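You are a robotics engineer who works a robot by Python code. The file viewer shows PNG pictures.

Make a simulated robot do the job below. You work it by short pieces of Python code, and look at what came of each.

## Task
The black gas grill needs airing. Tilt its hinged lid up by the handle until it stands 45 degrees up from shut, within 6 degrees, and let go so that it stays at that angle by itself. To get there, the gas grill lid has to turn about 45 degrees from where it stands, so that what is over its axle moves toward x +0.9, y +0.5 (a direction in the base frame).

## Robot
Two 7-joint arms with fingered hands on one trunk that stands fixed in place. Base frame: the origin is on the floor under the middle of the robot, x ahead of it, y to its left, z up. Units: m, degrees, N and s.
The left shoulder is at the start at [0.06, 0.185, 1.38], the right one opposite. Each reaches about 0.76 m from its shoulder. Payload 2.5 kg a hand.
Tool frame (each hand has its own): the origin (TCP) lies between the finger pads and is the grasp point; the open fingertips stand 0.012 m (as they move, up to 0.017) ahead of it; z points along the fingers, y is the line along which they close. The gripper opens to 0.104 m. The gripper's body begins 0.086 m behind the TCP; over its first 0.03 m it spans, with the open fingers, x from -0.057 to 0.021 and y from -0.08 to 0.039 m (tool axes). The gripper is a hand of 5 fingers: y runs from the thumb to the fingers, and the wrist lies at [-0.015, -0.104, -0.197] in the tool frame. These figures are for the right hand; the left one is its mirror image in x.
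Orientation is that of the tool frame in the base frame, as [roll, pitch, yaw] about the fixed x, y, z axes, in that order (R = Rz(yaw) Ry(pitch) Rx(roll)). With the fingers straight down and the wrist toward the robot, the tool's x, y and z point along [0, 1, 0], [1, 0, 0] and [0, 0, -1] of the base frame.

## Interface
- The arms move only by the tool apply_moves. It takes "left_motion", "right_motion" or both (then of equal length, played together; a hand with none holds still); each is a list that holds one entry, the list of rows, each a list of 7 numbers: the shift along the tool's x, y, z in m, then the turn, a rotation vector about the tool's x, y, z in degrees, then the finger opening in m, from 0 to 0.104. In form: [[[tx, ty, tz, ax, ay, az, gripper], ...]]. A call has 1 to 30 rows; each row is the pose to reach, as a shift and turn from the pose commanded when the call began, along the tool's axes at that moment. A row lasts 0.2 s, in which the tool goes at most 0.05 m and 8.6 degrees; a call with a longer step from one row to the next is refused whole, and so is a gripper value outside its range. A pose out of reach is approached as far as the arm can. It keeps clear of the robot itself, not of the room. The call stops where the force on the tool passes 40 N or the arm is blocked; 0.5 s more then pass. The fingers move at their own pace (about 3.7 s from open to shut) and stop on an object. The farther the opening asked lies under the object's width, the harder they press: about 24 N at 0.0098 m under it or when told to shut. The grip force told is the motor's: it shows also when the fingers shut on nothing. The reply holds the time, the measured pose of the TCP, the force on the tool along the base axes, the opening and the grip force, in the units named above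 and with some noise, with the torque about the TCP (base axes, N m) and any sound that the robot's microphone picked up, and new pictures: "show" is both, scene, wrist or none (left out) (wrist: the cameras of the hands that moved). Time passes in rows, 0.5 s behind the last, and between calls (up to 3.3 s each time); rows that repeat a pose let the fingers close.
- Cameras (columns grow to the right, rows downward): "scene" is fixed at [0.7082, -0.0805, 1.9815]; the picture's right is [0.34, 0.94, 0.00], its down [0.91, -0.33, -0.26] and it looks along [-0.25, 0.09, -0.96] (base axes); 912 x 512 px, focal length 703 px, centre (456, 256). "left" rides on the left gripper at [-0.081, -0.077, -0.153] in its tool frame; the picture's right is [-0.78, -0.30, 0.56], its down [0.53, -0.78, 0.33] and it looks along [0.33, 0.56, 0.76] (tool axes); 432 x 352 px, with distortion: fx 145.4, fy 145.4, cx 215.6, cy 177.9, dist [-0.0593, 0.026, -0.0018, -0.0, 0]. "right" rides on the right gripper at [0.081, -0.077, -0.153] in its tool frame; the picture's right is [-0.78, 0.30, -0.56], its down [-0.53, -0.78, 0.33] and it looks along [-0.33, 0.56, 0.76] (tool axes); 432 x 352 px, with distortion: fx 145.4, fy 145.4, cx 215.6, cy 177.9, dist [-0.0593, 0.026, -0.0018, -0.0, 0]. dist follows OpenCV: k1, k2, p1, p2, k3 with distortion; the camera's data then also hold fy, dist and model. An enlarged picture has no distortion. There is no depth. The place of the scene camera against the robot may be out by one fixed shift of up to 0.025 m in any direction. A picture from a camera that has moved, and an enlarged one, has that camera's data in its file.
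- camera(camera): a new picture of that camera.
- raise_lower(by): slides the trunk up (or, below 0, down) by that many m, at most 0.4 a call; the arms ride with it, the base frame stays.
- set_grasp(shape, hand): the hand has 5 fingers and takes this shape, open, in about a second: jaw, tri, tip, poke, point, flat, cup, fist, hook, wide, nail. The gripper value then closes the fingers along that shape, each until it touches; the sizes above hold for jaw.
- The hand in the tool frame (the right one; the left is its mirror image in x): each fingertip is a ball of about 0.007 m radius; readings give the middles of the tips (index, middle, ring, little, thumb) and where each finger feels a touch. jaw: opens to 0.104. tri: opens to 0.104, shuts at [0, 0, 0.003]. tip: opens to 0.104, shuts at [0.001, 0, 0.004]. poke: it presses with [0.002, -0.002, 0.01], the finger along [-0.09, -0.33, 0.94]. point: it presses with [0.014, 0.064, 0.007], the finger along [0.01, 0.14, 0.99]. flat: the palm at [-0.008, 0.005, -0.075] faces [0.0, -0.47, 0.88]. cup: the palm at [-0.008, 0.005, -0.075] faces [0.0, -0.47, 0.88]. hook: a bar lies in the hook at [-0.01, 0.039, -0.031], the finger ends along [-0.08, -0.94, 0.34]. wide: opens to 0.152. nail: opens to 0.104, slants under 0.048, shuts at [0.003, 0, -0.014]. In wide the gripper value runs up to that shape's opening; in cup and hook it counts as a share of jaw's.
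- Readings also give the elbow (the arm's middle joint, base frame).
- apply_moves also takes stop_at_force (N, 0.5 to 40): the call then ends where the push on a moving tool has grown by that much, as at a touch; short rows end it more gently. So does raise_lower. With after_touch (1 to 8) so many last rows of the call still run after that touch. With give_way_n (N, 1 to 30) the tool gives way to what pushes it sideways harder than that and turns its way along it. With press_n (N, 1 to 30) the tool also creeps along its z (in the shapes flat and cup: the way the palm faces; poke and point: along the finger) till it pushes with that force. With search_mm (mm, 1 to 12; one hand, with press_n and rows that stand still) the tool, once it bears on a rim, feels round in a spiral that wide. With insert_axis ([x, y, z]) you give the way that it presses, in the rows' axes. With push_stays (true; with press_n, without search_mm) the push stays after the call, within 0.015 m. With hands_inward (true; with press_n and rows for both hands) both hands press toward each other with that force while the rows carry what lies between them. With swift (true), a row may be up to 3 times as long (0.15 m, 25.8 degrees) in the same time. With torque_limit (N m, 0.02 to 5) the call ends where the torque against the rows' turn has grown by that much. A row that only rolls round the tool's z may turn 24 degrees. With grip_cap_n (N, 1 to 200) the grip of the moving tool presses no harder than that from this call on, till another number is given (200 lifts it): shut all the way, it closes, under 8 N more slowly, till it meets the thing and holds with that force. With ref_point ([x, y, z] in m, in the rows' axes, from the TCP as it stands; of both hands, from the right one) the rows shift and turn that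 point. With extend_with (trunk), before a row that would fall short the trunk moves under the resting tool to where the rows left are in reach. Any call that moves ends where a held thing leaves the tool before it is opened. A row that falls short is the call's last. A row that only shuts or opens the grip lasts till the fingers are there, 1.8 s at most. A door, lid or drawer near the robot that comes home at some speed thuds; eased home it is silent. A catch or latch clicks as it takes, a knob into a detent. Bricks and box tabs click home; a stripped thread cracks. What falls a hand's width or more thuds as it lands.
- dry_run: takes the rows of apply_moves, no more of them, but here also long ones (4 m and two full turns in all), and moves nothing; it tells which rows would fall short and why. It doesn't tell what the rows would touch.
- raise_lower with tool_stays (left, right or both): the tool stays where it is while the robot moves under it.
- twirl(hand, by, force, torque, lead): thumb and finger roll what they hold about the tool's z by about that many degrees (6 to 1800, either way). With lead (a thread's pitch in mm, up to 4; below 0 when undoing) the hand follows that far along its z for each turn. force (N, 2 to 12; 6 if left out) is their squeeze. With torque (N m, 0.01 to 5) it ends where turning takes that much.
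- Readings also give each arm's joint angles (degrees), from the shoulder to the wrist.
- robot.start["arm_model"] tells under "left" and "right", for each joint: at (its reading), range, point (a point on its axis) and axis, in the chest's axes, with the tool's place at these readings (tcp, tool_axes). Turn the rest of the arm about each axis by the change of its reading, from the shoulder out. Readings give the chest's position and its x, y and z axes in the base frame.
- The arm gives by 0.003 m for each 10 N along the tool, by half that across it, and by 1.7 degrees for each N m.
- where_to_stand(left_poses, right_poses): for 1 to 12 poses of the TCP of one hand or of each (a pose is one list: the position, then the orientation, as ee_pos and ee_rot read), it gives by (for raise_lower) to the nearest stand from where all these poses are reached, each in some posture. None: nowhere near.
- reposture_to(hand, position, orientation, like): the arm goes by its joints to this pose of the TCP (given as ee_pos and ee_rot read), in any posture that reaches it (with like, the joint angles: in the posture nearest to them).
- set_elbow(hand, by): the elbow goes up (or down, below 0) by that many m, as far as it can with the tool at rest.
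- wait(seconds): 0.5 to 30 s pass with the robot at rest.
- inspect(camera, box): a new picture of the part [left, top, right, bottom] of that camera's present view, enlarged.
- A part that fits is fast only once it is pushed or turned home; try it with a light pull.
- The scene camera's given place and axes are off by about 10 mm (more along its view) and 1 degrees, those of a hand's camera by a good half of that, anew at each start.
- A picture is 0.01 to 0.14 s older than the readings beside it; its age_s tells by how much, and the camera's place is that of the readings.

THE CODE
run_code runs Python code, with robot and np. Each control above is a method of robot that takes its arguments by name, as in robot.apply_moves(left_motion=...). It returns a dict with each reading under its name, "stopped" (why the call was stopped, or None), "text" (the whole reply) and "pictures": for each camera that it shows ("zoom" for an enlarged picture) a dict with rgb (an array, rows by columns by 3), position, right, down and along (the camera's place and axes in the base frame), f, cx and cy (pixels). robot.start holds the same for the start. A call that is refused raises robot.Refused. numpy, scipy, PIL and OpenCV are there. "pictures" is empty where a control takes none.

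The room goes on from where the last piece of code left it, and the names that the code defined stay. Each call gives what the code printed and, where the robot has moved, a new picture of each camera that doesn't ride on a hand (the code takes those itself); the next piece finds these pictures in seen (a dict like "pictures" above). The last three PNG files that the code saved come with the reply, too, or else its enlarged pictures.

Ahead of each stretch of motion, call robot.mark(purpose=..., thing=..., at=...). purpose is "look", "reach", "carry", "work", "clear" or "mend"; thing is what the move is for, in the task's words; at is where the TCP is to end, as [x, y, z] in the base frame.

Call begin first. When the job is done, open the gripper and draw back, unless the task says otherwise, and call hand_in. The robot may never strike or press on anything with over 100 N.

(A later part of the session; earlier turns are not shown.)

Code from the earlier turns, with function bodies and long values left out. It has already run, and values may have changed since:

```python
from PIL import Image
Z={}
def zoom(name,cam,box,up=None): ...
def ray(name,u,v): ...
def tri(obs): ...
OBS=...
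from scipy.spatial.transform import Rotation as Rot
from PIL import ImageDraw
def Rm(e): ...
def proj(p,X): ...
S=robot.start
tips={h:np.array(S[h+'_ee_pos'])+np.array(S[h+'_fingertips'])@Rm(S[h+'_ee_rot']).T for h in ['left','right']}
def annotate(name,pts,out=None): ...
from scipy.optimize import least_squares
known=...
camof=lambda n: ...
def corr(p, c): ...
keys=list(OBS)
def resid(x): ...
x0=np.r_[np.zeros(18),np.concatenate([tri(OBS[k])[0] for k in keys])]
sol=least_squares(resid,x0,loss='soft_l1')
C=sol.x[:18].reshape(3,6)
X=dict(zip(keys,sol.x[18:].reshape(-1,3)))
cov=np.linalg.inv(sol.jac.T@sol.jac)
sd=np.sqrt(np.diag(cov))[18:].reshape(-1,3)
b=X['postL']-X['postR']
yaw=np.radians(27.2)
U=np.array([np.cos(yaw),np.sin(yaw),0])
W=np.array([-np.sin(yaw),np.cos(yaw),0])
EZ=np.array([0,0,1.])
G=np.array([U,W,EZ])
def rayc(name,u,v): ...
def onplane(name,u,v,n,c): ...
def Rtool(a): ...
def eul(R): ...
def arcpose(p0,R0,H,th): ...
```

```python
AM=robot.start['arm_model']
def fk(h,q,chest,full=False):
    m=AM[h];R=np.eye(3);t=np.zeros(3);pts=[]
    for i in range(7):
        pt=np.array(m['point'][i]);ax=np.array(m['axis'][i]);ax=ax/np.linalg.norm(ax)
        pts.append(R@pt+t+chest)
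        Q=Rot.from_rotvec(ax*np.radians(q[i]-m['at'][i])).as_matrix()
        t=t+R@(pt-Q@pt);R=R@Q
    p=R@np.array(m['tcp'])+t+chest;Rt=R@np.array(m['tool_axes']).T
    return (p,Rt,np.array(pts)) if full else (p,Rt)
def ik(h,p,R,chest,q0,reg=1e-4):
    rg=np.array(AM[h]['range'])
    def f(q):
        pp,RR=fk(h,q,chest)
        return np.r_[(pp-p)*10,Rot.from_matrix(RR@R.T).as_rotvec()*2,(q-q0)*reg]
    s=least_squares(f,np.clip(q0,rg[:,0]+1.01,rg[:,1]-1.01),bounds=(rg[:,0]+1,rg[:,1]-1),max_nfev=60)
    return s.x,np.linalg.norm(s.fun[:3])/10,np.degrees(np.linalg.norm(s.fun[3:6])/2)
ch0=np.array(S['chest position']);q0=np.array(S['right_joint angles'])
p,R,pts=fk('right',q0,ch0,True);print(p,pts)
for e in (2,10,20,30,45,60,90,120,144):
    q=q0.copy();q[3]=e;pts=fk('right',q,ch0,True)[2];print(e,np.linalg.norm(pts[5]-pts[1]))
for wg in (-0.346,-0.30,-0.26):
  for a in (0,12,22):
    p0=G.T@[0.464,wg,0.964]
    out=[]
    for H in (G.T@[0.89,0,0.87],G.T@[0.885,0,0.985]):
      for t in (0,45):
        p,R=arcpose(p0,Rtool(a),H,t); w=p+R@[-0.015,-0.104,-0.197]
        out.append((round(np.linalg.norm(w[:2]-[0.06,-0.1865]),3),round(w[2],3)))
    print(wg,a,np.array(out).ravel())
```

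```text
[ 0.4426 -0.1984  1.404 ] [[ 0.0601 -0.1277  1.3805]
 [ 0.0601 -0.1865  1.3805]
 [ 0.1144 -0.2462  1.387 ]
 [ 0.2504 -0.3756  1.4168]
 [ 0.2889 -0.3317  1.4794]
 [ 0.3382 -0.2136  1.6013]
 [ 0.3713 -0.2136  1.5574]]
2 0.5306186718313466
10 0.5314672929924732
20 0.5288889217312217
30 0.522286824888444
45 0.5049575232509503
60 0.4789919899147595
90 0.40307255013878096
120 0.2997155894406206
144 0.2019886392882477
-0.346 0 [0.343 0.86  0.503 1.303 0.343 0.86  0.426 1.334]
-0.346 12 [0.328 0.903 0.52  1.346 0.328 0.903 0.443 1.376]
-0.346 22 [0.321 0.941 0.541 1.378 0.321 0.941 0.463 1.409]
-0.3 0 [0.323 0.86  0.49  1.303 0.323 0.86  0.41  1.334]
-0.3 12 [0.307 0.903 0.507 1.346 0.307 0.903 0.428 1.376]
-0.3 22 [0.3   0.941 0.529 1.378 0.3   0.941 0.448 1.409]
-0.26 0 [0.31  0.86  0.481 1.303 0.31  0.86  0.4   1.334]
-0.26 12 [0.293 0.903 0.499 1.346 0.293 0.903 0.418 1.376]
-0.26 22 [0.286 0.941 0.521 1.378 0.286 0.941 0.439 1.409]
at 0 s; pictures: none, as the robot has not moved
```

```python
from scipy.spatial.transform import Slerp
def ease(n): 
    s=np.arange(1,n+1)/n; return 0.5-0.5*np.cos(np.pi*s)
def line(p0,R0,p1,R1,n):
    rv=Rot.from_matrix(R0.T@R1).as_rotvec()
    return [(p0+(p1-p0)*s,R0@Rot.from_rotvec(rv*s).as_matrix()) for s in ease(n)]
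a0=8;wg=-0.29
ch=ch0+[0,0,-0.11]
ps,Rs=fk('right',q0,ch)
pg=G.T@[0.468,wg,0.964];Rg=Rtool(a0)
pre=pg-0.07*Rg[:,2]
path=line(ps,Rs,pre,Rg,22)+line(pre,Rg,pg,Rg,3)+[arcpose(pg,Rg,G.T@[0.89,0,0.87],t) for t in range(3,49,3)]
q=q0.copy()
for p,R in path:
    q,e,ea=ik('right',p,R,ch,q,reg=3e-4)
    print(G@p,q.round(0),round(e,4),round(ea,2),fk('right',q,ch,True)[2][3].round(2))
poses=[list(p)+list(eul(R)) for p,R in [path[21]]+[arcpose(pg,Rg,G.T@[0.89,0,0.87],t) for t in (0,15,30,46)]]
print(robot.where_to_stand(right_poses=poses)['text'])
```

```text
[ 0.3035 -0.3784  1.2924] [  96.   48.  -48.  105. -106.  112. -133.] 0.0 0.0 [ 0.25 -0.38  1.31]
[ 0.3049 -0.377   1.2875] [  95.   49.  -47.  107. -106.  110. -133.] 0.0 0.0 [ 0.25 -0.38  1.3 ]
[ 0.3073 -0.3748  1.2795] [  93.   50.  -47.  110. -107.  108. -132.] 0.0 0.0 [ 0.24 -0.39  1.29]
[ 0.3106 -0.3718  1.2686] [  90.   53.  -46.  115. -109.  104. -130.] 0.0 0.0 [ 0.24 -0.39  1.28]
[ 0.3147 -0.368   1.2549] [  86.   55.  -46.  120. -111.   99. -129.] 0.0 0.0 [ 0.23 -0.4   1.27]
[ 0.3195 -0.3635  1.2387] [  81.   59.  -46.  125. -115.   93. -127.] 0.0 0.0 [ 0.21 -0.41  1.26]
[ 0.325  -0.3584  1.2204] [  75.   62.  -46.  131. -121.   85. -124.] 0.0 0.0 [ 0.2  -0.42  1.25]
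[ 0.331  -0.3528  1.2004] [  68.   66.  -47.  136. -130.   76. -120.] 0.0 0.0 [ 0.18 -0.43  1.24]
[ 0.3374 -0.3469  1.179 ] [  60.   69.  -49.  140. -143.   68. -115.] 0.0 0.0 [ 0.16 -0.43  1.23]
[ 0.344  -0.3407  1.1567] [  51.   70.  -51.  141. -159.   59. -109.] 0.0 0.0 [ 0.15 -0.44  1.21]
[ 0.3508 -0.3344  1.1339] [   8.   34.   -8.  141. -163.   60. -150.] 0.0001 0.07 [ 0.11 -0.34  1.05]
[ 0.3576 -0.3281  1.1111] [  -3.   21.   -4.  137. -163.   46. -167.] 0.0 0.01 [ 0.07 -0.28  1.02]
[ 0.3643 -0.3219  1.0888] [  -9.   20.   -6.  132. -163.   29. -171.] 0.0 0.0 [ 0.04 -0.28  1.02]
[ 0.3707 -0.316   1.0673] [ -11.   23.   -9.  124. -163.   12. -171.] 0.0013 0.86 [ 0.03 -0.29  1.02]
[ 0.3767 -0.3104  1.0473] [ -11.   25.  -13.  116. -163.   -2. -171.] 0.0024 1.68 [ 0.03 -0.3   1.02]
[ 0.3822 -0.3053  1.029 ] [  -9.   26.  -17.  107. -163.  -15. -171.] 0.0034 2.37 [ 0.04 -0.3   1.03]
[ 0.387  -0.3008  1.0129] [  -6.   26.  -22.   98. -163.  -26. -171.] 0.004 2.9 [ 0.05 -0.3   1.02]
[ 0.3911 -0.297   0.9992] [  -2.   25.  -25.   90. -163.  -35. -171.] 0.0045 3.24 [ 0.07 -0.29  1.02]
[ 0.3944 -0.294   0.9882] [   1.   24.  -28.   83. -163.  -43. -171.] 0.0047 3.41 [ 0.08 -0.29  1.02]
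[ 0.3967 -0.2918  0.9802] [   3.   23.  -31.   77. -163.  -49. -171.] 0.0047 3.47 [ 0.09 -0.28  1.02]
[ 0.3982 -0.2905  0.9754] [   5.   22.  -32.   73. -163.  -52. -171.] 0.0047 3.47 [ 0.1  -0.28  1.02]
[ 0.3987 -0.29    0.9737] [   5.   22.  -33.   72. -163.  -53. -171.] 0.0047 3.46 [ 0.1  -0.28  1.02]
[ 0.416  -0.29    0.9713] [   9.   20.  -34.   67. -163.  -54. -171.] 0.0044 3.3 [ 0.12 -0.27  1.02]
[ 0.4507 -0.29    0.9664] [  16.   15.  -36.   56. -163.  -56. -171.] 0.0037 2.75 [ 0.15 -0.25  1.02]
[ 0.468 -0.29   0.964] [  20.   12.  -37.   50. -163.  -58. -171.] 0.0032 2.32 [ 0.17 -0.23  1.03]
[ 0.4735 -0.29    0.986 ] [  17.   16.  -35.   63. -163.  -46. -171.] 0.0036 2.83 [ 0.15 -0.25  1.02]
[ 0.4801 -0.29    1.0076] [  16.   18.  -34.   72. -163.  -35. -171.] 0.0036 2.88 [ 0.15 -0.26  1.03]
[ 0.4879 -0.29    1.0289] [  16.   19.  -32.   80. -163.  -25. -171.] 0.0033 2.66 [ 0.15 -0.26  1.03]
[ 0.4968 -0.29    1.0497] [  17.   19.  -30.   86. -163.  -15. -171.] 0.0028 2.26 [ 0.15 -0.26  1.03]
[ 0.5067 -0.29    1.07  ] [  19.   18.  -29.   90. -163.   -5. -171.] 0.0021 1.74 [ 0.16 -0.26  1.03]
[ 0.5177 -0.29    1.0898] [  22.   17.  -28.   93. -163.    4. -171.] 0.0014 1.17 [ 0.18 -0.26  1.04]
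[ 0.5297 -0.29    1.109 ] [  26.   16.  -28.   94. -163.   12. -171.] 0.0007 0.56 [ 0.19 -0.25  1.04]
[ 0.5427 -0.29    1.1275] [  30.   14.  -27.   94. -163.   20. -171.] 0.0 0.0 [ 0.21 -0.24  1.05]
[ 0.5567 -0.29    1.1453] [  36.   13.  -28.   92. -162.   26. -170.] 0.0 0.0 [ 0.23 -0.24  1.07]
[ 0.5715 -0.29    1.1624] [  42.   11.  -29.   89. -160.   32. -170.] 0.0 0.0 [ 0.25 -0.23  1.08]
[ 0.5873 -0.29    1.1787] [  48.    9.  -30.   85. -158.   37. -170.] 0.0 0.0 [ 0.27 -0.22  1.11]
[ 0.6038 -0.29    1.1941] [  55.    7.  -31.   78. -156.   40. -171.] 0.0 0.0 [ 0.29 -0.21  1.13]
[ 0.6212 -0.29    1.2086] [  62.    6.  -33.   70. -152.   42. -171.] 0.0 0.0 [ 0.31 -0.2   1.16]
[ 0.6393 -0.29    1.2222] [  71.    4.  -38.   60. -147.   42. -171.] 0.0 0.0 [ 0.32 -0.19  1.2 ]
[ 0.6581 -0.29    1.2349] [  82.    3.  -49.   46. -135.   38. -171.] 0.0 0.01 [ 0.33 -0.18  1.25]
[ 0.6775 -0.29    1.2465] [  99.   -1.  -92.   29.  -93.   26. -171.] 0.0043 1.38 [ 0.33 -0.16  1.31]
by: None
at 0 s; pictures: scene
```

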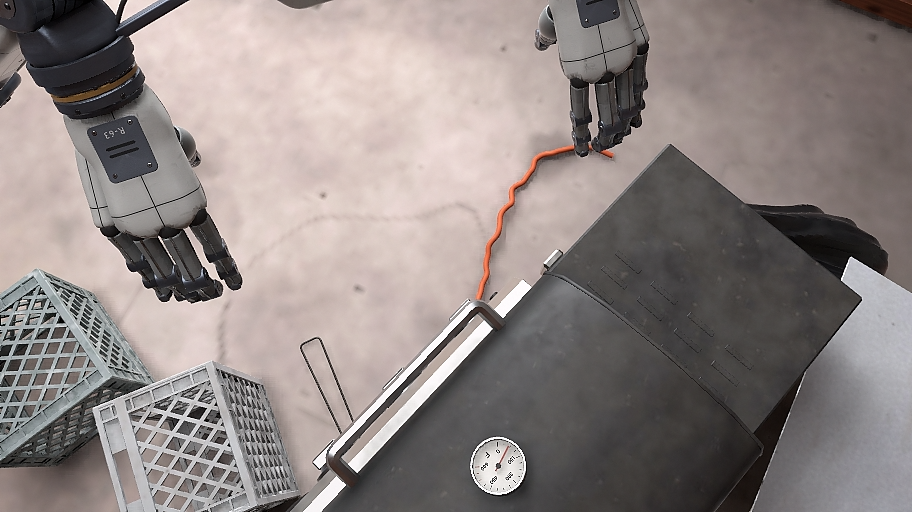

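```python
Hlow=G.T@[0.89,0,0.87]
for a0,wg in ((8,-0.29),(0,-0.29),(4,-0.26),(8,-0.26)):
    pg=G.T@[0.468,wg,0.964];Rg=Rtool(a0);pre=pg-0.07*Rg[:,2]
    L=[(pre,Rg)]+[arcpose(pg,Rg,Hlow,t) for t in (0,15,30,42,45,48)]
    poses=[list(p)+list(eul(R)) for p,R in L]
    print(a0,wg,[robot.where_to_stand(right_poses=[x])['text'] for x in poses],robot.where_to_stand(right_poses=poses[:-1])['text'])
a0=6;wg=-0.275
pg=G.T@[0.468,wg,0.964];Rg=Rtool(a0);pre=pg-0.07*Rg[:,2]
q1,e,ea=ik('right',pre,Rg,ch,np.array([5,22,-33,72,17,53,9.]))
print(q1,e,ea)
for s in np.linspace(0,1,11):
    p,R,pts=fk('right',q0+(q1-q0)*s,ch,True);print(G@p,G@R[:,2],G@R[:,1],pts[3].round(2))
q=q1.copy()
for p,R in line(pre,Rg,pg,Rg,3)+[arcpose(pg,Rg,Hlow,t) for t in range(3,49,3)]:
    q,e,ea=ik('right',p,R,ch,q,reg=3e-4)
    print(G@p,q.round(0),round(e,4),round(ea,2),fk('right',q,ch,True)[2][3].round(2))
```

```text
8 -0.29 ['by: -0.2', 'by: -0.2', 'by: -0.1', 'by: -0.1', 'by: -0.1', 'by: 0.0', 'by: None'] by: -0.1
0 -0.29 ['by: -0.2', 'by: -0.3', 'by: -0.1', 'by: -0.1', 'by: -0.1', 'by: -0.1', 'by: None'] by: -0.2
4 -0.26 ['by: -0.2', 'by: -0.3', 'by: -0.1', 'by: -0.1', 'by: -0.1', 'by: 0.0', 'by: None'] by: None
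8 -0.26 ['by: -0.2', 'by: -0.2', 'by: -0.1', 'by: -0.1', 'by: -0.1', 'by: 0.0', 'by: None'] by: -0.1
[  3.1768  18.0962 -31.9622  71.6683  16.0002  55.2299   2.8701] 1.2105942856093824e-07 8.784809420496936e-05
[ 0.303  -0.3788  1.294 ] [ 0.0001  0.0008 -1.    ] [ 0.8892 -0.4575 -0.0003] [ 0.25 -0.38  1.31]
[ 0.3202 -0.3168  1.2452] [-0.0963  0.3863 -0.9174] [ 0.8659 -0.422  -0.2686] [ 0.26 -0.37  1.28]
[ 0.3251 -0.2558  1.2174] [-0.1918  0.7226 -0.6641] [ 0.7647 -0.3142 -0.5626] [ 0.27 -0.36  1.24]
[ 0.3269 -0.206   1.2101] [-0.2201  0.9353 -0.2772] [ 0.568  -0.1081 -0.8159] [ 0.27 -0.34  1.2 ]
[ 0.3335 -0.1752  1.2156] [-0.1343  0.979   0.1534] [ 0.2873  0.1866 -0.9395] [ 0.26 -0.33  1.17]
[ 0.349  -0.1665  1.2219] [0.0712 0.8556 0.5127] [-0.0258  0.5154 -0.8565] [ 0.25 -0.32  1.13]
[ 0.372  -0.1778  1.2162] [0.355  0.6156 0.7035] [-0.289   0.788  -0.5437] [ 0.23 -0.31  1.1 ]
[ 0.3966 -0.2027  1.189 ] [0.6446 0.3417 0.6839] [-0.4187  0.9063 -0.0582] [ 0.2  -0.3   1.07]
[ 0.4146 -0.2327  1.1368] [0.8676 0.1186 0.4828] [-0.3696  0.8035  0.4667] [ 0.17 -0.29  1.04]
[ 0.4173 -0.259   1.0618] [0.9826 0.0022 0.1858] [-0.1643  0.4769  0.8634] [ 0.13 -0.27  1.02]
[ 0.3984 -0.275   0.9713] [ 0.9945  0.     -0.1045] [ 0.1045 -0.      0.9945] [ 0.09 -0.26  1.01]
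[ 0.4158 -0.275   0.9695] [  7.  16. -33.  67.  16.  56.   3.] 0.0 0.0 [ 0.11 -0.25  1.01]
[ 0.4506 -0.275   0.9658] [ 14.  11. -34.  57.  15.  58.   4.] 0.0 0.0 [ 0.14 -0.23  1.02]
[ 0.468 -0.275  0.964] [ 18.   9. -35.  50.  14.  59.   5.] 0.0 0.0 [ 0.16 -0.22  1.02]
[ 0.4735 -0.275   0.986 ] [ 15.  12. -33.  63.  15.  47.   4.] 0.0 0.0 [ 0.15 -0.23  1.02]
[ 0.4801 -0.275   1.0076] [ 14.  13. -32.  73.  16.  37.   3.] 0.0 0.0 [ 0.14 -0.24  1.02]
[ 0.4879 -0.275   1.0289] [ 14.  14. -30.  80.  17.  26.   2.] 0.0 0.0 [ 0.14 -0.24  1.02]
[ 0.4968 -0.275   1.0497] [ 15.  14. -29.  86.  18.  17.   1.] 0.0 0.0 [ 0.14 -0.24  1.02]
[ 0.5067 -0.275   1.07  ] [ 16.  13. -27.  90.  18.   7.   1.] 0.0 0.0 [ 0.15 -0.24  1.02]
[ 0.5177 -0.275   1.0898] [ 19.  12. -26.  93.  18.  -2.   1.] 0.0 0.0 [ 0.16 -0.23  1.03]
[ 0.5297 -0.275   1.109 ] [ 23.  11. -25.  95.  18. -11.   2.] 0.0 0.0 [ 0.18 -0.23  1.03]
[ 0.5427 -0.275   1.1275] [ 27.   9. -25.  95.  18. -19.   2.] 0.0 0.0 [ 0.2  -0.22  1.04]
[ 0.5567 -0.275   1.1453] [ 33.   7. -25.  93.  18. -26.   3.] 0.0 0.0 [ 0.22 -0.21  1.05]
[ 0.5715 -0.275   1.1624] [ 38.   6. -25.  90.  18. -32.   4.] 0.0 0.0 [ 0.24 -0.2   1.07]
[ 0.5873 -0.275   1.1787] [ 44.   4. -25.  86.  19. -36.   4.] 0.0 0.0 [ 0.26 -0.2   1.09]
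[ 0.6038 -0.275   1.1941] [ 51.   2. -25.  80.  20. -40.   4.] 0.0 0.0 [ 0.28 -0.19  1.11]
[ 0.6212 -0.275   1.2086] [ 58.  -0. -25.  73.  22. -43.   4.] 0.0 0.0 [ 0.3  -0.18  1.14]
[ 0.6393 -0.275   1.2222] [ 65.  -3. -26.  63.  24. -44.   2.] 0.0 0.0 [ 0.31 -0.16  1.17]
[ 0.6581 -0.275   1.2349] [ 73.  -6. -25.  50.  26. -43.  -0.] 0.0 0.0 [ 0.32 -0.15  1.21]
[ 0.6775 -0.275   1.2465] [ 85. -11. -23.  29.  31. -39.  -7.] 0.0 0.01 [ 0.32 -0.13  1.27]
at 0 s; pictures: scene
```

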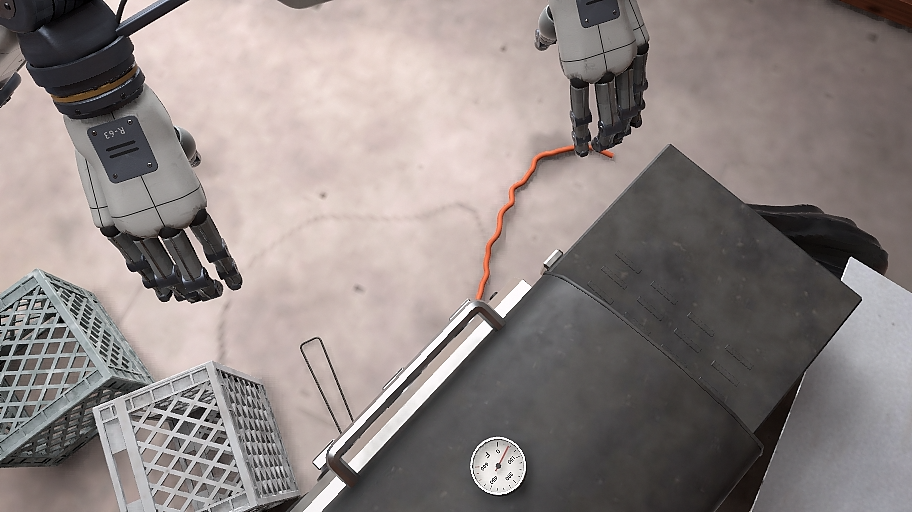

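```python
def rows_from(p0,R0,poses,g):
    g=np.broadcast_to(g,(len(poses),))
    return [[*map(float,R0.T@(p-p0)),*map(float,np.degrees(Rot.from_matrix(R0.T@R).as_rotvec())),float(gi)] for (p,R),gi in zip(poses,g)]
pS=np.array(S['right_ee_pos']);RS=Rm(S['right_ee_rot'])
for dz,a0,wg in ((0.12,8,-0.275),(0.12,15,-0.275),(0.12,8,-0.33),(0.10,25,-0.28),(0.18,8,-0.28)):
    off=np.array([0,0,dz])
    pg=G.T@[0.468,wg,0.964];Rg=Rtool(a0);pre=pg-0.06*Rg[:,2]
    path=line(pS-off,RS,pre,Rg,17)+[(pg,Rg)]+[arcpose(pg,Rg,Hlow,t) for t in np.linspace(3.75,45,12)]
    r=robot.dry_run(right_motion=[rows_from(pS-off,RS,path,0.07)])
    print(dz,a0,wg,r['text'],'\n')
print(r.keys())
```

```text
0.12 8 -0.275 right hand would fall short: row 11, 12, 13, 14, 15, 16, 17, 18, 19, 20, 21, 22 (row 11: joint 5, 7 at its end (1 is at the shoulder); short by 0.011 m and 2.0 degrees; another posture of the arm reaches the last pose; with extend_with the robot looks for a place from which the rows are in reach)
right fingertips at the last pose, as now bent (base frame): [[0.751, 0.084, 1.387], [0.76, 0.069, 1.387], [0.766, 0.053, 1.39], [0.761, 0.034, 1.404], [0.67, 0.036, 1.318]] 

0.12 15 -0.275 right hand would fall short: row 12, 13, 14, 15, 16, 17, 18, 19, 20, 21 (row 12: joint 5, 7 at its end (1 is at the shoulder); short by 0.018 m and 4.0 degrees; another posture of the arm reaches the last pose; with extend_with the robot looks for a place from which the rows are in reach)
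right fingertips at the last pose, as now bent (base frame): [[0.754, 0.086, 1.381], [0.763, 0.071, 1.381], [0.769, 0.055, 1.384], [0.766, 0.037, 1.4], [0.666, 0.034, 1.324]] 

0.12 8 -0.33 right hand would fall short: row 30 (row 30: joint 7 at its end (1 is at the shoulder); short by 0.005 m and 1.0 degrees; another posture of the arm reaches the last pose; with extend_with the robot looks for a place from which the rows are in reach)
right fingertips at the last pose, as now bent (base frame): [[0.776, 0.035, 1.387], [0.785, 0.021, 1.387], [0.791, 0.004, 1.39], [0.786, -0.015, 1.404], [0.695, -0.013, 1.318]] 

0.1 25 -0.28 right hand would fall short: row 13, 14, 15, 16, 17, 18, 19, 20, 30 (row 13: joint 5, 7 at its end (1 is at the shoulder); short by 0.013 m and 2.0 degrees; no clear posture reaches the last pose from here; it does with the tool turned by [14.0, -27.0, 0.0] degrees about the base axes; with extend_with the robot looks for a place from which the rows are in reach)
right fingertips at the last pose, as now bent (base frame): [[0.76, 0.083, 1.352], [0.769, 0.068, 1.351], [0.775, 0.053, 1.355], [0.775, 0.035, 1.372], [0.664, 0.027, 1.313]] 

0.18 8 -0.28 right hand would fall short: row 13, 14, 15, 16, 17, 18, 19, 20, 21 (row 13: joint 5, 7 at its end (1 is at the shoulder); short by 0.021 m and 6.0 degrees; another posture of the arm reaches the last pose; with extend_with the robot looks for a place from which the rows are in reach)
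right fingertips at the last pose, as now bent (base frame): [[0.753, 0.079, 1.447], [0.762, 0.065, 1.447], [0.768, 0.049, 1.45], [0.763, 0.029, 1.464], [0.672, 0.031, 1.378]] 

dict_keys(['stopped', 'text', 'right hand would fall short', 'right fingertips at the last pose, as now bent (base frame)', 'pictures'])
at 0 s; pictures: scene
```

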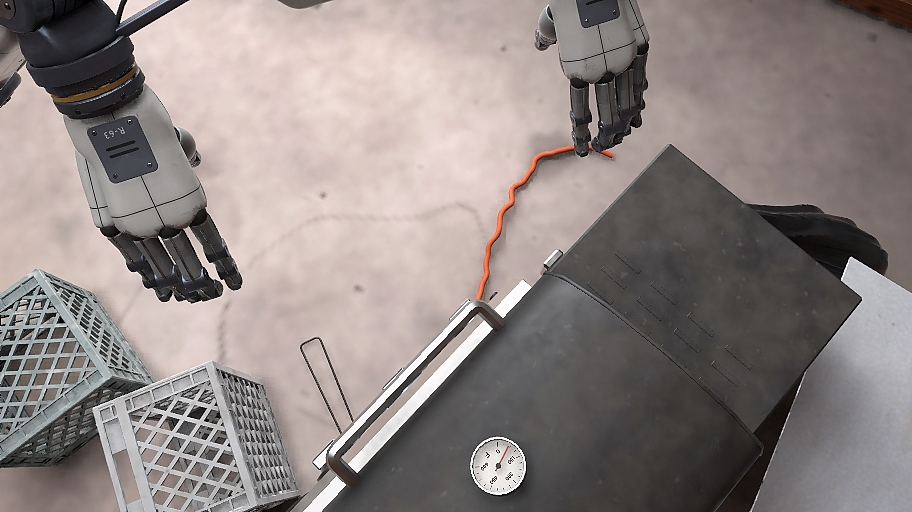

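```python
for dz in (0.12,0.15):
  for a0 in (0,4,8):
    for wg in (-0.31,-0.33,-0.35,-0.37):
        off=np.array([0,0,dz])
        pg=G.T@[0.468,wg,0.964];Rg=Rtool(a0);pre=pg-0.06*Rg[:,2]
        path=line(pS-off,RS,pre,Rg,17)+[(pg,Rg)]+[arcpose(pg,Rg,Hlow,t) for t in np.linspace(3.75,45,12)]
        r=robot.dry_run(right_motion=[rows_from(pS-off,RS,path,0.07)])
        print(dz,a0,wg,r['text'].split('\n')[0][:170])
```

```text
0.12 0 -0.31 every row is in reach
0.12 0 -0.33 every row is in reach
0.12 0 -0.35 every row is in reach
0.12 0 -0.37 right hand would fall short: row 18, 30 (row 18: the arm is stretched; short by 0.01 m and 0.0 degrees; another posture of the arm reaches the last pose; with extend_with
0.12 4 -0.31 every row is in reach
0.12 4 -0.33 every row is in reach
0.12 4 -0.35 right hand would fall short: row 30 (row 30: joint 7 at its end (1 is at the shoulder); short by 0.007 m and 1.0 degrees; another posture of the arm reaches the last pose
0.12 4 -0.37 right hand would fall short: row 30 (row 30: joint 7 at its end (1 is at the shoulder); short by 0.019 m and 3.0 degrees; another posture of the arm reaches the last pose
0.12 8 -0.31 every row is in reach
0.12 8 -0.33 right hand would fall short: row 30 (row 30: joint 7 at its end (1 is at the shoulder); short by 0.005 m and 1.0 degrees; another posture of the arm reaches the last pose
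0.12 8 -0.35 right hand would fall short: row 30 (row 30: joint 7 at its end (1 is at the shoulder); short by 0.015 m and 2.0 degrees; another posture of the arm reaches the last pose
0.12 8 -0.37 right hand would fall short: row 30 (row 30: joint 7 at its end (1 is at the shoulder); short by 0.027 m and 4.0 degrees; another posture of the arm reaches the last pose
0.15 0 -0.31 every row is in reach
0.15 0 -0.33 every row is in reach
0.15 0 -0.35 right hand would fall short: row 30 (row 30: joint 7 at its end (1 is at the shoulder); short by 0.005 m and 1.0 degrees; another posture of the arm reaches the last pose
0.15 0 -0.37 right hand would fall short: row 30 (row 30: joint 7 at its end (1 is at the shoulder); short by 0.017 m and 2.0 degrees; another posture of the arm reaches the last pose
0.15 4 -0.31 every row is in reach
0.15 4 -0.33 every row is in reach
0.15 4 -0.35 right hand would fall short: row 30 (row 30: joint 7 at its end (1 is at the shoulder); short by 0.012 m and 2.0 degrees; another posture of the arm reaches the last pose
0.15 4 -0.37 right hand would fall short: row 30 (row 30: joint 7 at its end (1 is at the shoulder); short by 0.021 m and 3.0 degrees; another posture of the arm reaches the last pose
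0.15 8 -0.31 every row is in reach
0.15 8 -0.33 right hand would fall short: row 30 (row 30: joint 7 at its end (1 is at the shoulder); short by 0.008 m and 1.0 degrees; another posture of the arm reaches the last pose
0.15 8 -0.35 right hand would fall short: row 30 (row 30: joint 7 at its end (1 is at the shoulder); short by 0.019 m and 3.0 degrees; another posture of the arm reaches the last pose
0.15 8 -0.37 right hand would fall short: row 29, 30 (row 29: joint 7 at its end (1 is at the shoulder); short by 0.005 m and 1.0 degrees; the last pose is in reach with the trunk mov
at 0 s; pictures: scene
```

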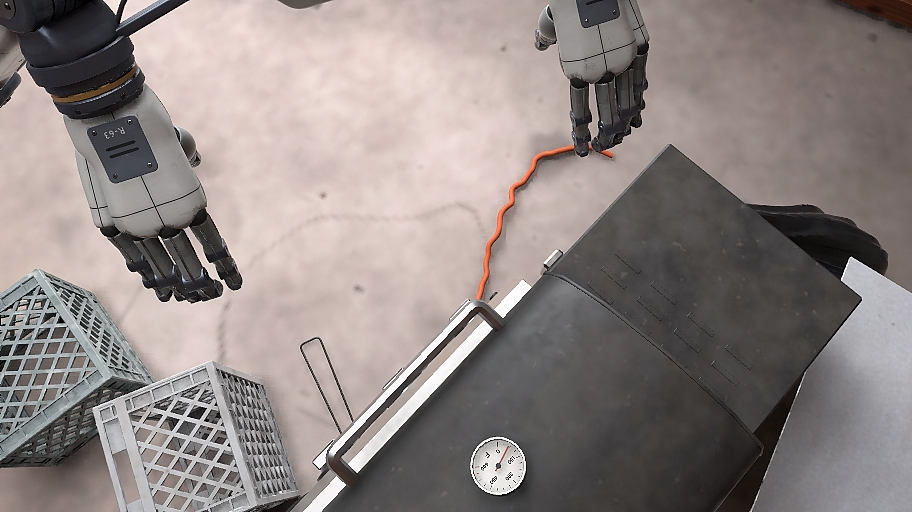

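```python
a0=4;wg=-0.322
pg=G.T@[0.468,wg,0.964];Rg=Rtool(a0);pre=pg-0.06*Rg[:,2]
robot.mark(purpose='reach',thing='gas grill lid handle',at=[float(v) for v in pre])
r=robot.raise_lower(by=-0.125)
print(r['text'])
pc=np.array(r['right_ee_pos']);Rc=Rm(r['right_ee_rot'])
path=line(pc,Rc,pre,Rg,19)
rows=rows_from(pc,Rc,path,np.linspace(0.104,0.066,19))
d=robot.dry_run(right_motion=[rows]);print(d['text'])
if 'every row is in reach' in d['text']:
    r=robot.apply_moves(right_motion=[rows],show='wrist')
    print(r['text'])
    pc,Rc=path[-1]
    Image.fromarray(np.array(r['pictures']['right']['rgb']).astype('uint8')).resize((1296,1056),Image.BICUBIC).save('right1.png')
```

```text
t: 2.1
left_ee_pos: [0.4131, 0.1484, 1.2344]
left_ee_rot: [180.0, -0.1, 90.0]
left_wrist_force: [0.2, 0.1, 0.4]
left_moment: [0.0, -0.02, -0.01]
left_width: 0.1034
left_gripper_force: 0.1
left_shape: jaw
left_fingertips: [[-0.0071, 0.0571, 0.0026], [0.0108, 0.0595, 0.0043], [0.0277, 0.0603, 0.0003], [0.0427, 0.0571, -0.0191], [0.0006, -0.0594, 0.0021]]
left_joint angles: [90.1, 44.9, -47.9, 119.2, 73.3, -113.6, 61.3]
left_elbow: [0.261, 0.3646, 1.2694]
right_ee_pos: [0.4428, -0.1973, 1.28]
right_ee_rot: [-180.0, 0.1, 89.9]
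right_wrist_force: [0.3, -0.8, 0.5]
right_moment: [-0.01, 0.04, 0.0]
right_width: 0.1038
right_gripper_force: 0.1
right_shape: jaw
right_fingertips: [[0.0057, 0.0575, 0.0029], [-0.011, 0.0596, 0.0031], [-0.0279, 0.0593, 0.0001], [-0.0424, 0.0566, -0.0191], [-0.0007, -0.0591, 0.0028]]
right_joint angles: [96.1, 47.5, -47.2, 104.9, -106.1, 112.6, -133.6]
right_elbow: [0.2521, -0.3758, 1.2927]
trunk travel left (down, up): [-0.65, 0.29]
chest position: [-0.0003, -0.0002, 1.2587]
chest axes: [[1.0, 0.0, 0.0001], [0.0, 1.0, 0.0], [-0.0001, 0.0, 1.0]]
every row is in reach
right fingertips at the last pose, as now bent (base frame): [[0.513, -0.09, 1.025], [0.522, -0.105, 1.026], [0.526, -0.122, 1.026], [0.516, -0.144, 1.025], [0.508, -0.1, 0.908]]
t: 7.5
left_ee_pos: [0.4126, 0.1473, 1.2325]
left_ee_rot: [180.0, -0.1, 90.0]
left_wrist_force: [0.6, -0.1, -0.2]
left_moment: [0.02, -0.01, 0.0]
left_width: 0.1034
left_gripper_force: 0.1
left_shape: jaw
left_fingertips: [[-0.0071, 0.0571, 0.0026], [0.0108, 0.0595, 0.0043], [0.0277, 0.0603, 0.0003], [0.0427, 0.0571, -0.0191], [0.0006, -0.0594, 0.0021]]
left_joint angles: [90.4, 44.7, -47.8, 118.9, 73.4, -113.9, 61.2]
left_elbow: [0.2606, 0.364, 1.27]
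right_ee_pos: [0.5091, -0.0976, 0.9674]
right_ee_rot: [94.1, -0.2, 117.1]
right_wrist_force: [-0.3, -0.1, -0.7]
right_moment: [-0.02, -0.01, 0.0]
right_width: 0.0666
right_gripper_force: 0.1
right_shape: jaw
right_fingertips: [[0.0058, 0.0401, 0.0044], [-0.0115, 0.0412, 0.0037], [-0.0275, 0.0411, 0.0005], [-0.043, 0.0424, -0.0113], [0.0001, -0.0407, 0.0037]]
right_joint angles: [9.1, 21.1, -32.1, 65.4, -162.0, -59.0, -172.0]
right_elbow: [0.1186, -0.2725, 1.0079]
right joints allow a turn about the tool's z of: [70.0, 0.0]
trunk travel left (down, up): [-0.65, 0.29]
chest position: [0.0001, 0.0, 1.255]
chest axes: [[1.0, 0.0, -0.0001], [0.0, 1.0, 0.0001], [0.0001, -0.0001, 1.0]]
at 7 s; pictures: scene, right1.png
```

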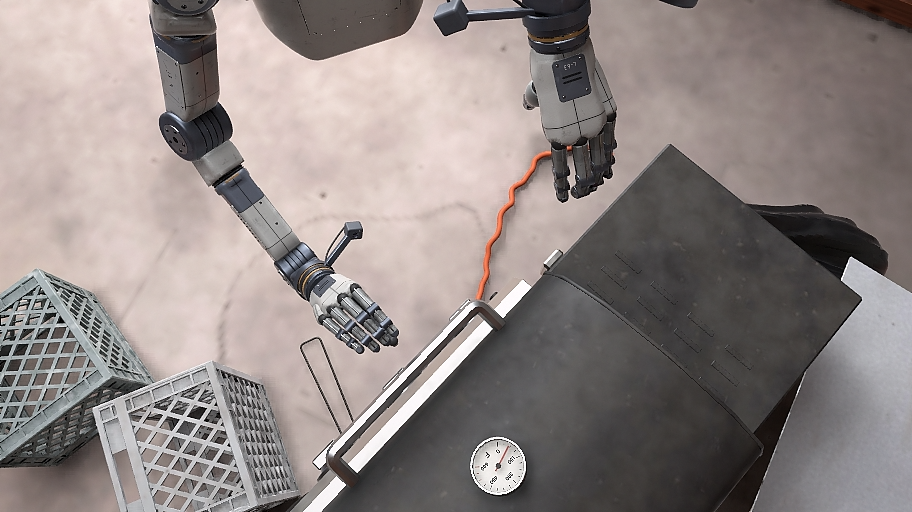

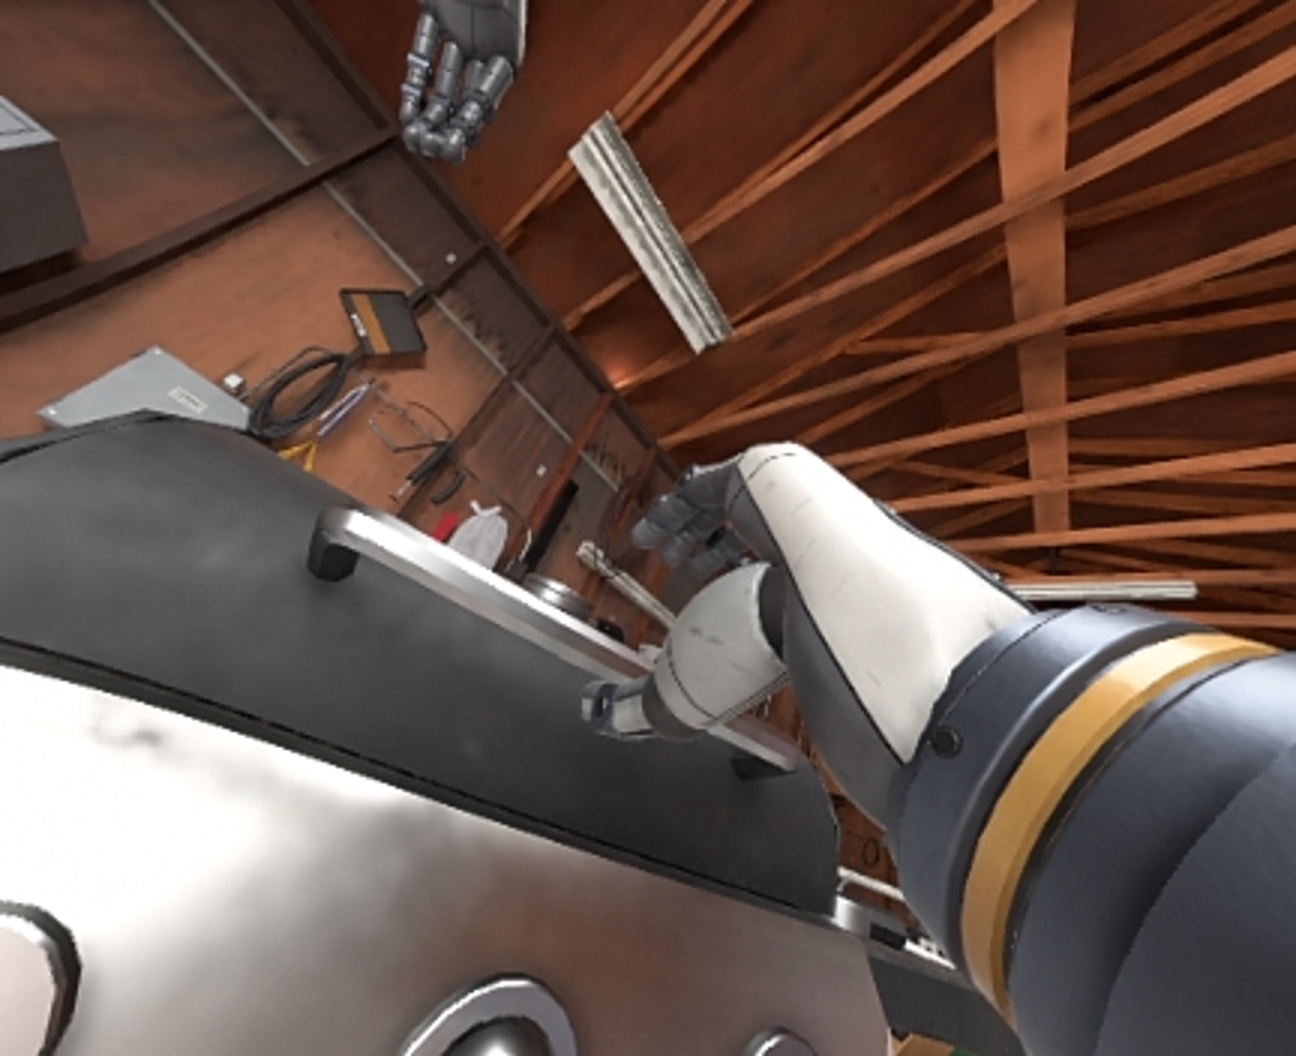

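```python
r_pre=r
tips2={h:np.array(r[h+'_ee_pos'])+np.array(r[h+'_fingertips'])@Rm(r[h+'_ee_rot']).T for h in ['left','right']}
def annc(name,pts):
    im=Image.open(name+'.png').convert('RGB');d=ImageDraw.Draw(im)
    for Xp in pts:
        u,v=proj(corr(Z[name],C[camof(name)]),Xp); d.ellipse([u-3,v-3,u+3,v+3],outline=(0,255,0)); print(name,G@Xp,round(u,1),round(v,1))
    im.save(name+'.png')
hp=[X[k] for k in ('cornL','cornR','postL','postR','thermo','panelL')]+[G.T@[0.464,w,0.964] for w in (-0.25,-0.3,-0.35)]
zoom('r6','right',[90,150,290,300]);annc('r6',hp+list(tips2['right']))
zoom('s6','scene',[290,270,560,500]);annc('s6',hp+list(tips2['right']))
zoom('l6','left',[225,70,390,230]);annc('l6',hp+list(tips2['right']))
```

```text
r6 (349, 432, 3) {'f': 303.0, 'cx': 270.9, 'cy': 71.9}
r6 [ 0.4604 -0.1987  0.9638] 129.5 111.7
r6 [ 0.4617 -0.4944  0.964 ] 755.1 450.2
r6 [ 0.5118 -0.196   0.9501] 98.4 181.8
r6 [ 0.5106 -0.4926  0.95  ] 673.6 465.5
r6 [ 0.6343 -0.3461  1.0398] 423.1 225.2
r6 [ 0.4805 -0.1034  0.8707] -630.6 239.5
r6 [ 0.464 -0.25   0.964] 280.2 195.7
r6 [ 0.464 -0.3    0.964] 404.4 262.6
r6 [ 0.464 -0.35   0.964] 511.4 320.3
r6 [ 0.4155 -0.3139  1.0071] 540.7 153.4
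r6 [ 0.4148 -0.3312  1.0082] 580.0 175.5
r6 [ 0.4116 -0.3472  1.0083] 618.4 195.5
r6 [ 0.3999 -0.3627  1.0103] 672.1 205.1
r6 [ 0.409  -0.3193  0.9265] 473.7 390.4
s6 (512, 912, 3) {'f': 1565.7, 'cx': 525.0, 'cy': -31.2}
s6 [ 0.4604 -0.1987  0.9638] 567.0 72.7
s6 [ 0.4617 -0.4944  0.964 ] 243.5 417.3
s6 [ 0.5118 -0.196   0.9501] 626.8 126.4
s6 [ 0.5106 -0.4926  0.95  ] 304.5 471.0
s6 [ 0.6343 -0.3461  1.0398] 619.4 435.6
s6 [ 0.4805 -0.1034  0.8707] 674.0 23.3
s6 [ 0.464 -0.25   0.964] 517.4 133.1
s6 [ 0.464 -0.3    0.964] 464.0 189.5
s6 [ 0.464 -0.35   0.964] 409.6 247.1
s6 [ 0.4155 -0.3139  1.0071] 389.1 142.9
s6 [ 0.4148 -0.3312  1.0082] 368.5 162.2
s6 [ 0.4116 -0.3472  1.0083] 346.4 177.6
s6 [ 0.3999 -0.3627  1.0103] 314.7 182.5
s6 [ 0.409  -0.3193  0.9265] 386.7 161.8
l6 (349, 432, 3) {'f': 307.6, 'cx': 16.1, 'cy': 234.9}
l6 [ 0.4604 -0.1987  0.9638] 347.7 463.2
l6 [ 0.4617 -0.4944  0.964 ] 606.7 75.6
l6 [ 0.5118 -0.196   0.9501] 281.0 442.4
l6 [ 0.5106 -0.4926  0.95  ] 517.3 92.4
l6 [ 0.6343 -0.3461  1.0398] 217.6 159.0
l6 [ 0.4805 -0.1034  0.8707] 275.2 591.9
l6 [ 0.464 -0.25   0.964] 386.5 395.4
l6 [ 0.464 -0.3    0.964] 429.9 331.1
l6 [ 0.464 -0.35   0.964] 473.6 266.2
l6 [ 0.4155 -0.3139  1.0071] 531.7 296.0
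l6 [ 0.4148 -0.3312  1.0082] 551.5 268.4
l6 [ 0.4116 -0.3472  1.0083] 575.5 244.6
l6 [ 0.3999 -0.3627  1.0103] 619.7 221.6
l6 [ 0.409  -0.3193  0.9265] 540.1 360.1
at 7 s; pictures: r6.png, s6.png, l6.png
```

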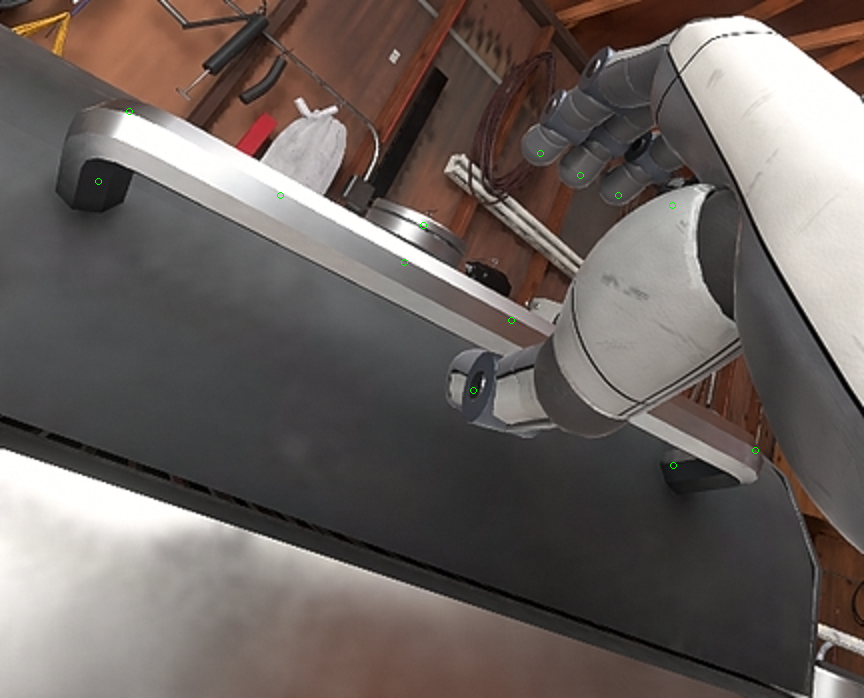

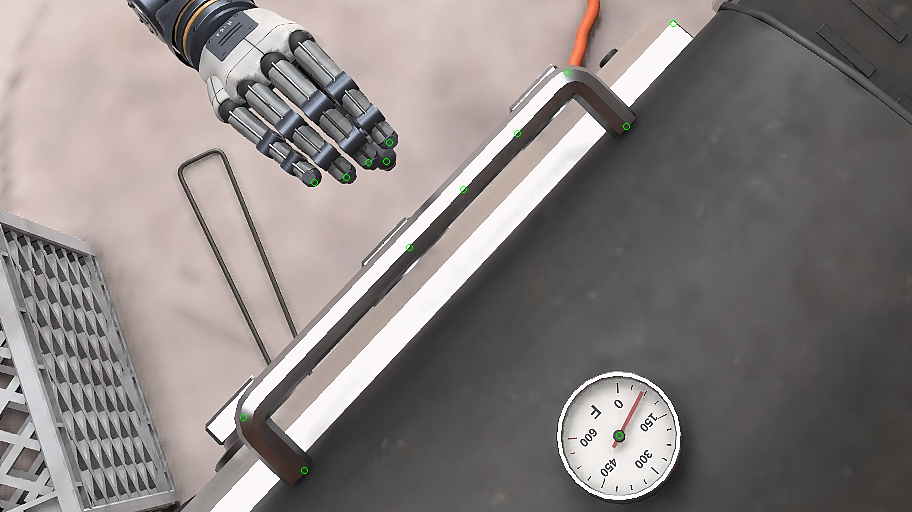

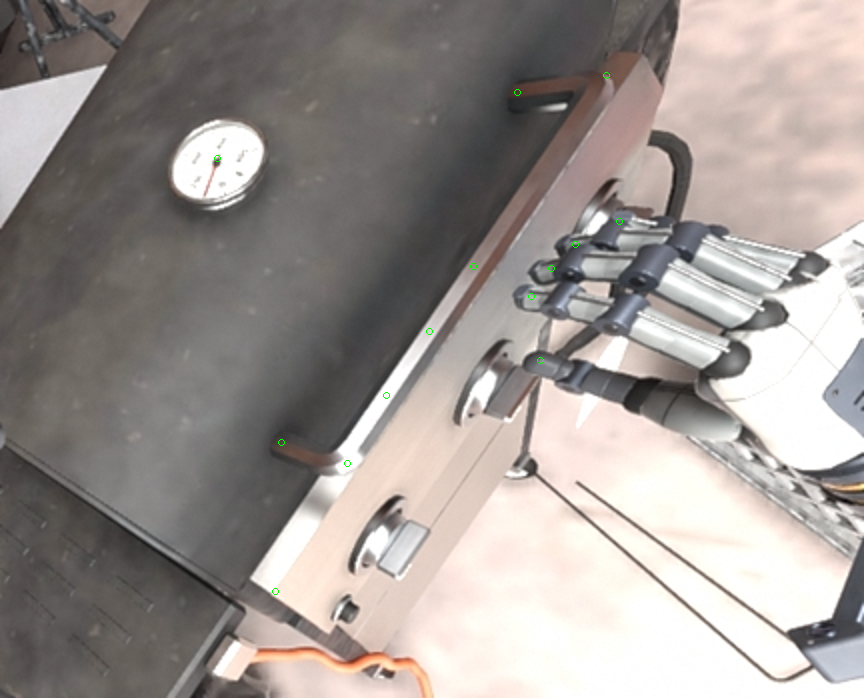

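```python
OBS['thermo']+=[('l6',217,162)]
OBS['postL']+=[('r6',93,188),('l6',279,446)]
OBS['postR']+=[('r6',676,474),('l6',514,99)]
OBS['panelL']+=[('l6',276,595)]
known.update({'R2i':(tips2['right'][0],[('r6',543,146),('s6',387,138),('l6',530,297)]),'R2m':(tips2['right'][1],[('r6',581,168),('l6',546,271)]),
'R2r':(tips2['right'][2],[('r6',618,187),('s6',345,174)]),'R2l':(tips2['right'][3],[('s6',311,177)]),'R2t':(tips2['right'][4],[('s6',386,160),('l6',540,363)])})
x0=sol.x.copy()
sol=least_squares(resid,x0,loss='soft_l1')
C=sol.x[:18].reshape(3,6);X=dict(zip(keys,sol.x[18:].reshape(-1,3)))
print(sol.cost,len(sol.fun),np.abs(sol.fun).max()); print(C[:,:3],np.degrees(C[:,3:]))
for k in ['thermo','postL','postR','cornL','cornR','panelL','panelR','backL','shelfFL']: print(k,G@X[k])
def barline(views):
    A=[];b=[]
    for n,(u1,v1),(u2,v2) in views:
        ns=[]
        for u,v in((u1,v1),(u2,v2)):
            o,d=rayc(n,u,v);d=(G@d)[[0,2]];d/=np.linalg.norm(d);ns.append(np.array([-d[1],d[0]]))
        nn=sum(ns);nn/=np.linalg.norm(nn);A.append(nn);b.append(nn@(G@o)[[0,2]])
    x=np.linalg.lstsq(np.array(A),np.array(b),rcond=None)[0]
    return x,np.array(A)@x-b
print(barline([('r6',(345,205),(320,266)),('s1',(400,224),(419,243))]))
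for a0,wg in((4,-0.322),(2,-0.325),(0,-0.33)):
    Rg=Rtool(a0);bar=G.T@[0.463,wg,0.961];pg=bar+0.010*Rg[:,2]
    path=line(pc,Rc,pg,Rg,6)+[arcpose(pg,Rg,Hlow,t) for t in np.arange(2,47,2)]
    print(a0,wg,robot.dry_run(right_motion=[rows_from(pc,Rc,path,0.066)])['text'].split('\n')[0])
```

```text
25.597438765492683 168 2.215832669024905
[[ 0.0088 -0.0197  0.0171]
 [ 0.0031 -0.0009 -0.0028]
 [ 0.0059  0.0007 -0.0017]] [[ 0.2363  0.0273 -0.2276]
 [ 0.3954  0.307   0.7599]
 [ 0.1545  0.0471  0.5637]]
thermo [ 0.6356 -0.3476  1.038 ]
postL [ 0.5137 -0.1965  0.9469]
postR [ 0.5117 -0.495   0.9454]
cornL [ 0.4613 -0.1995  0.9626]
cornR [ 0.4617 -0.4958  0.9628]
panelL [ 0.4827 -0.103   0.8649]
panelR [ 0.4756 -0.6054  0.8753]
backL [ 0.8853 -0.0867  0.9893]
shelfFL [0.5079 0.2483 0.8665]
(array([0.4654, 0.9597]), array([-0.,  0.]))
4 -0.322 every row is in reach
2 -0.325 every row is in reach
0 -0.33 every row is in reach
at 7 s; pictures: scene
```

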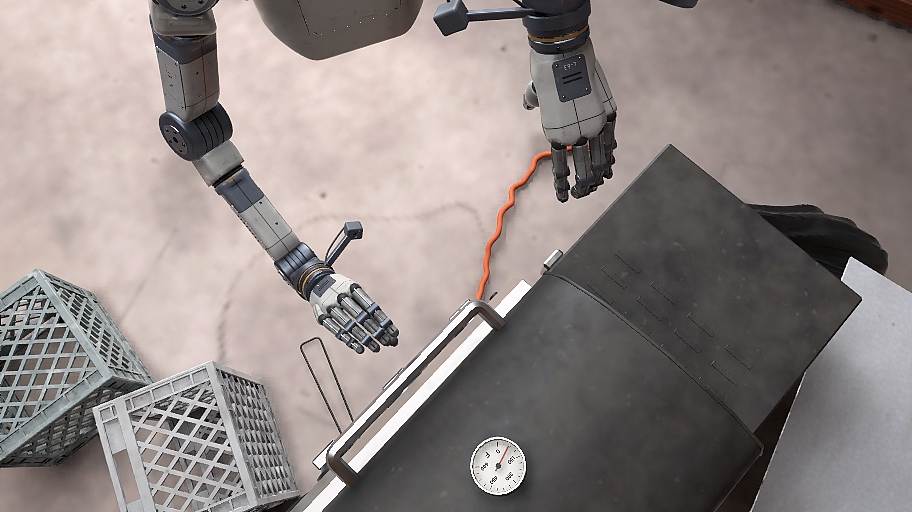

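```python
a0,wg=3,-0.325
Rg=Rtool(a0);bar=G.T@[0.465,wg,0.960];pg=bar+0.009*Rg[:,2]
robot.mark(purpose='reach',thing='gas grill lid handle',at=[float(v) for v in pg])
path=line(pc,Rc,pg,Rg,7)+[(pg,Rg)]
g=list(np.linspace(0.064,0.042,7))+[0.0]
r=robot.apply_moves(right_motion=[rows_from(pc,Rc,path,g)])
def show(r): print('\n'.join(l for l in r['text'].split('\n') if not l.startswith('left') and not l.startswith('chest axes')),'\nstopped:',r['stopped'])
show(r);pc,Rc=pg,Rg
zoom('r7','right',[140,150,280,270]);zoom('l7','left',[240,70,380,210]);
```

```text
t: 11.5
right_ee_pos: [0.5712, -0.0691, 0.958]
right_ee_rot: [92.9, 0.3, 117.6]
right_wrist_force: [4.5, 2.1, 0.1]
right_moment: [-0.13, -0.12, 0.08]
right_width: 0.0031
right_gripper_force: 24.1
right_shape: jaw
right_fingertips: [[0.0055, 0.0066, 0.0047], [-0.0112, 0.0025, 0.003], [-0.0268, 0.0072, -0.0002], [-0.0422, 0.0128, -0.0116], [0.0002, -0.0129, 0.0023]]
right_touch: [[0.0064, 0.0075, -0.0068], [-0.0126, 0.0026, -0.003], [-0.0271, 0.0045, -0.0043], [-0.0422, 0.0088, -0.0122], [0.0001, -0.0113, -0.0077]]
right_joint angles: [29.3, 12.0, -47.4, 35.3, -152.5, -70.4, -171.6]
right_elbow: [0.2009, -0.2277, 1.0268]
right joints allow a turn about the tool's z of: [80.0, 0.0]
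trunk travel left (down, up): [-0.65, 0.29]
chest position: [0.0004, 0.0003, 1.2549] 
stopped: None
r7 (349, 432, 3) {'f': 411.0, 'cx': 232.5, 'cy': 79.8}
l7 (349, 432, 3) {'f': 351.2, 'cx': -19.0, 'cy': 268.2}
at 11 s; pictures: scene, r7.png, l7.png
```

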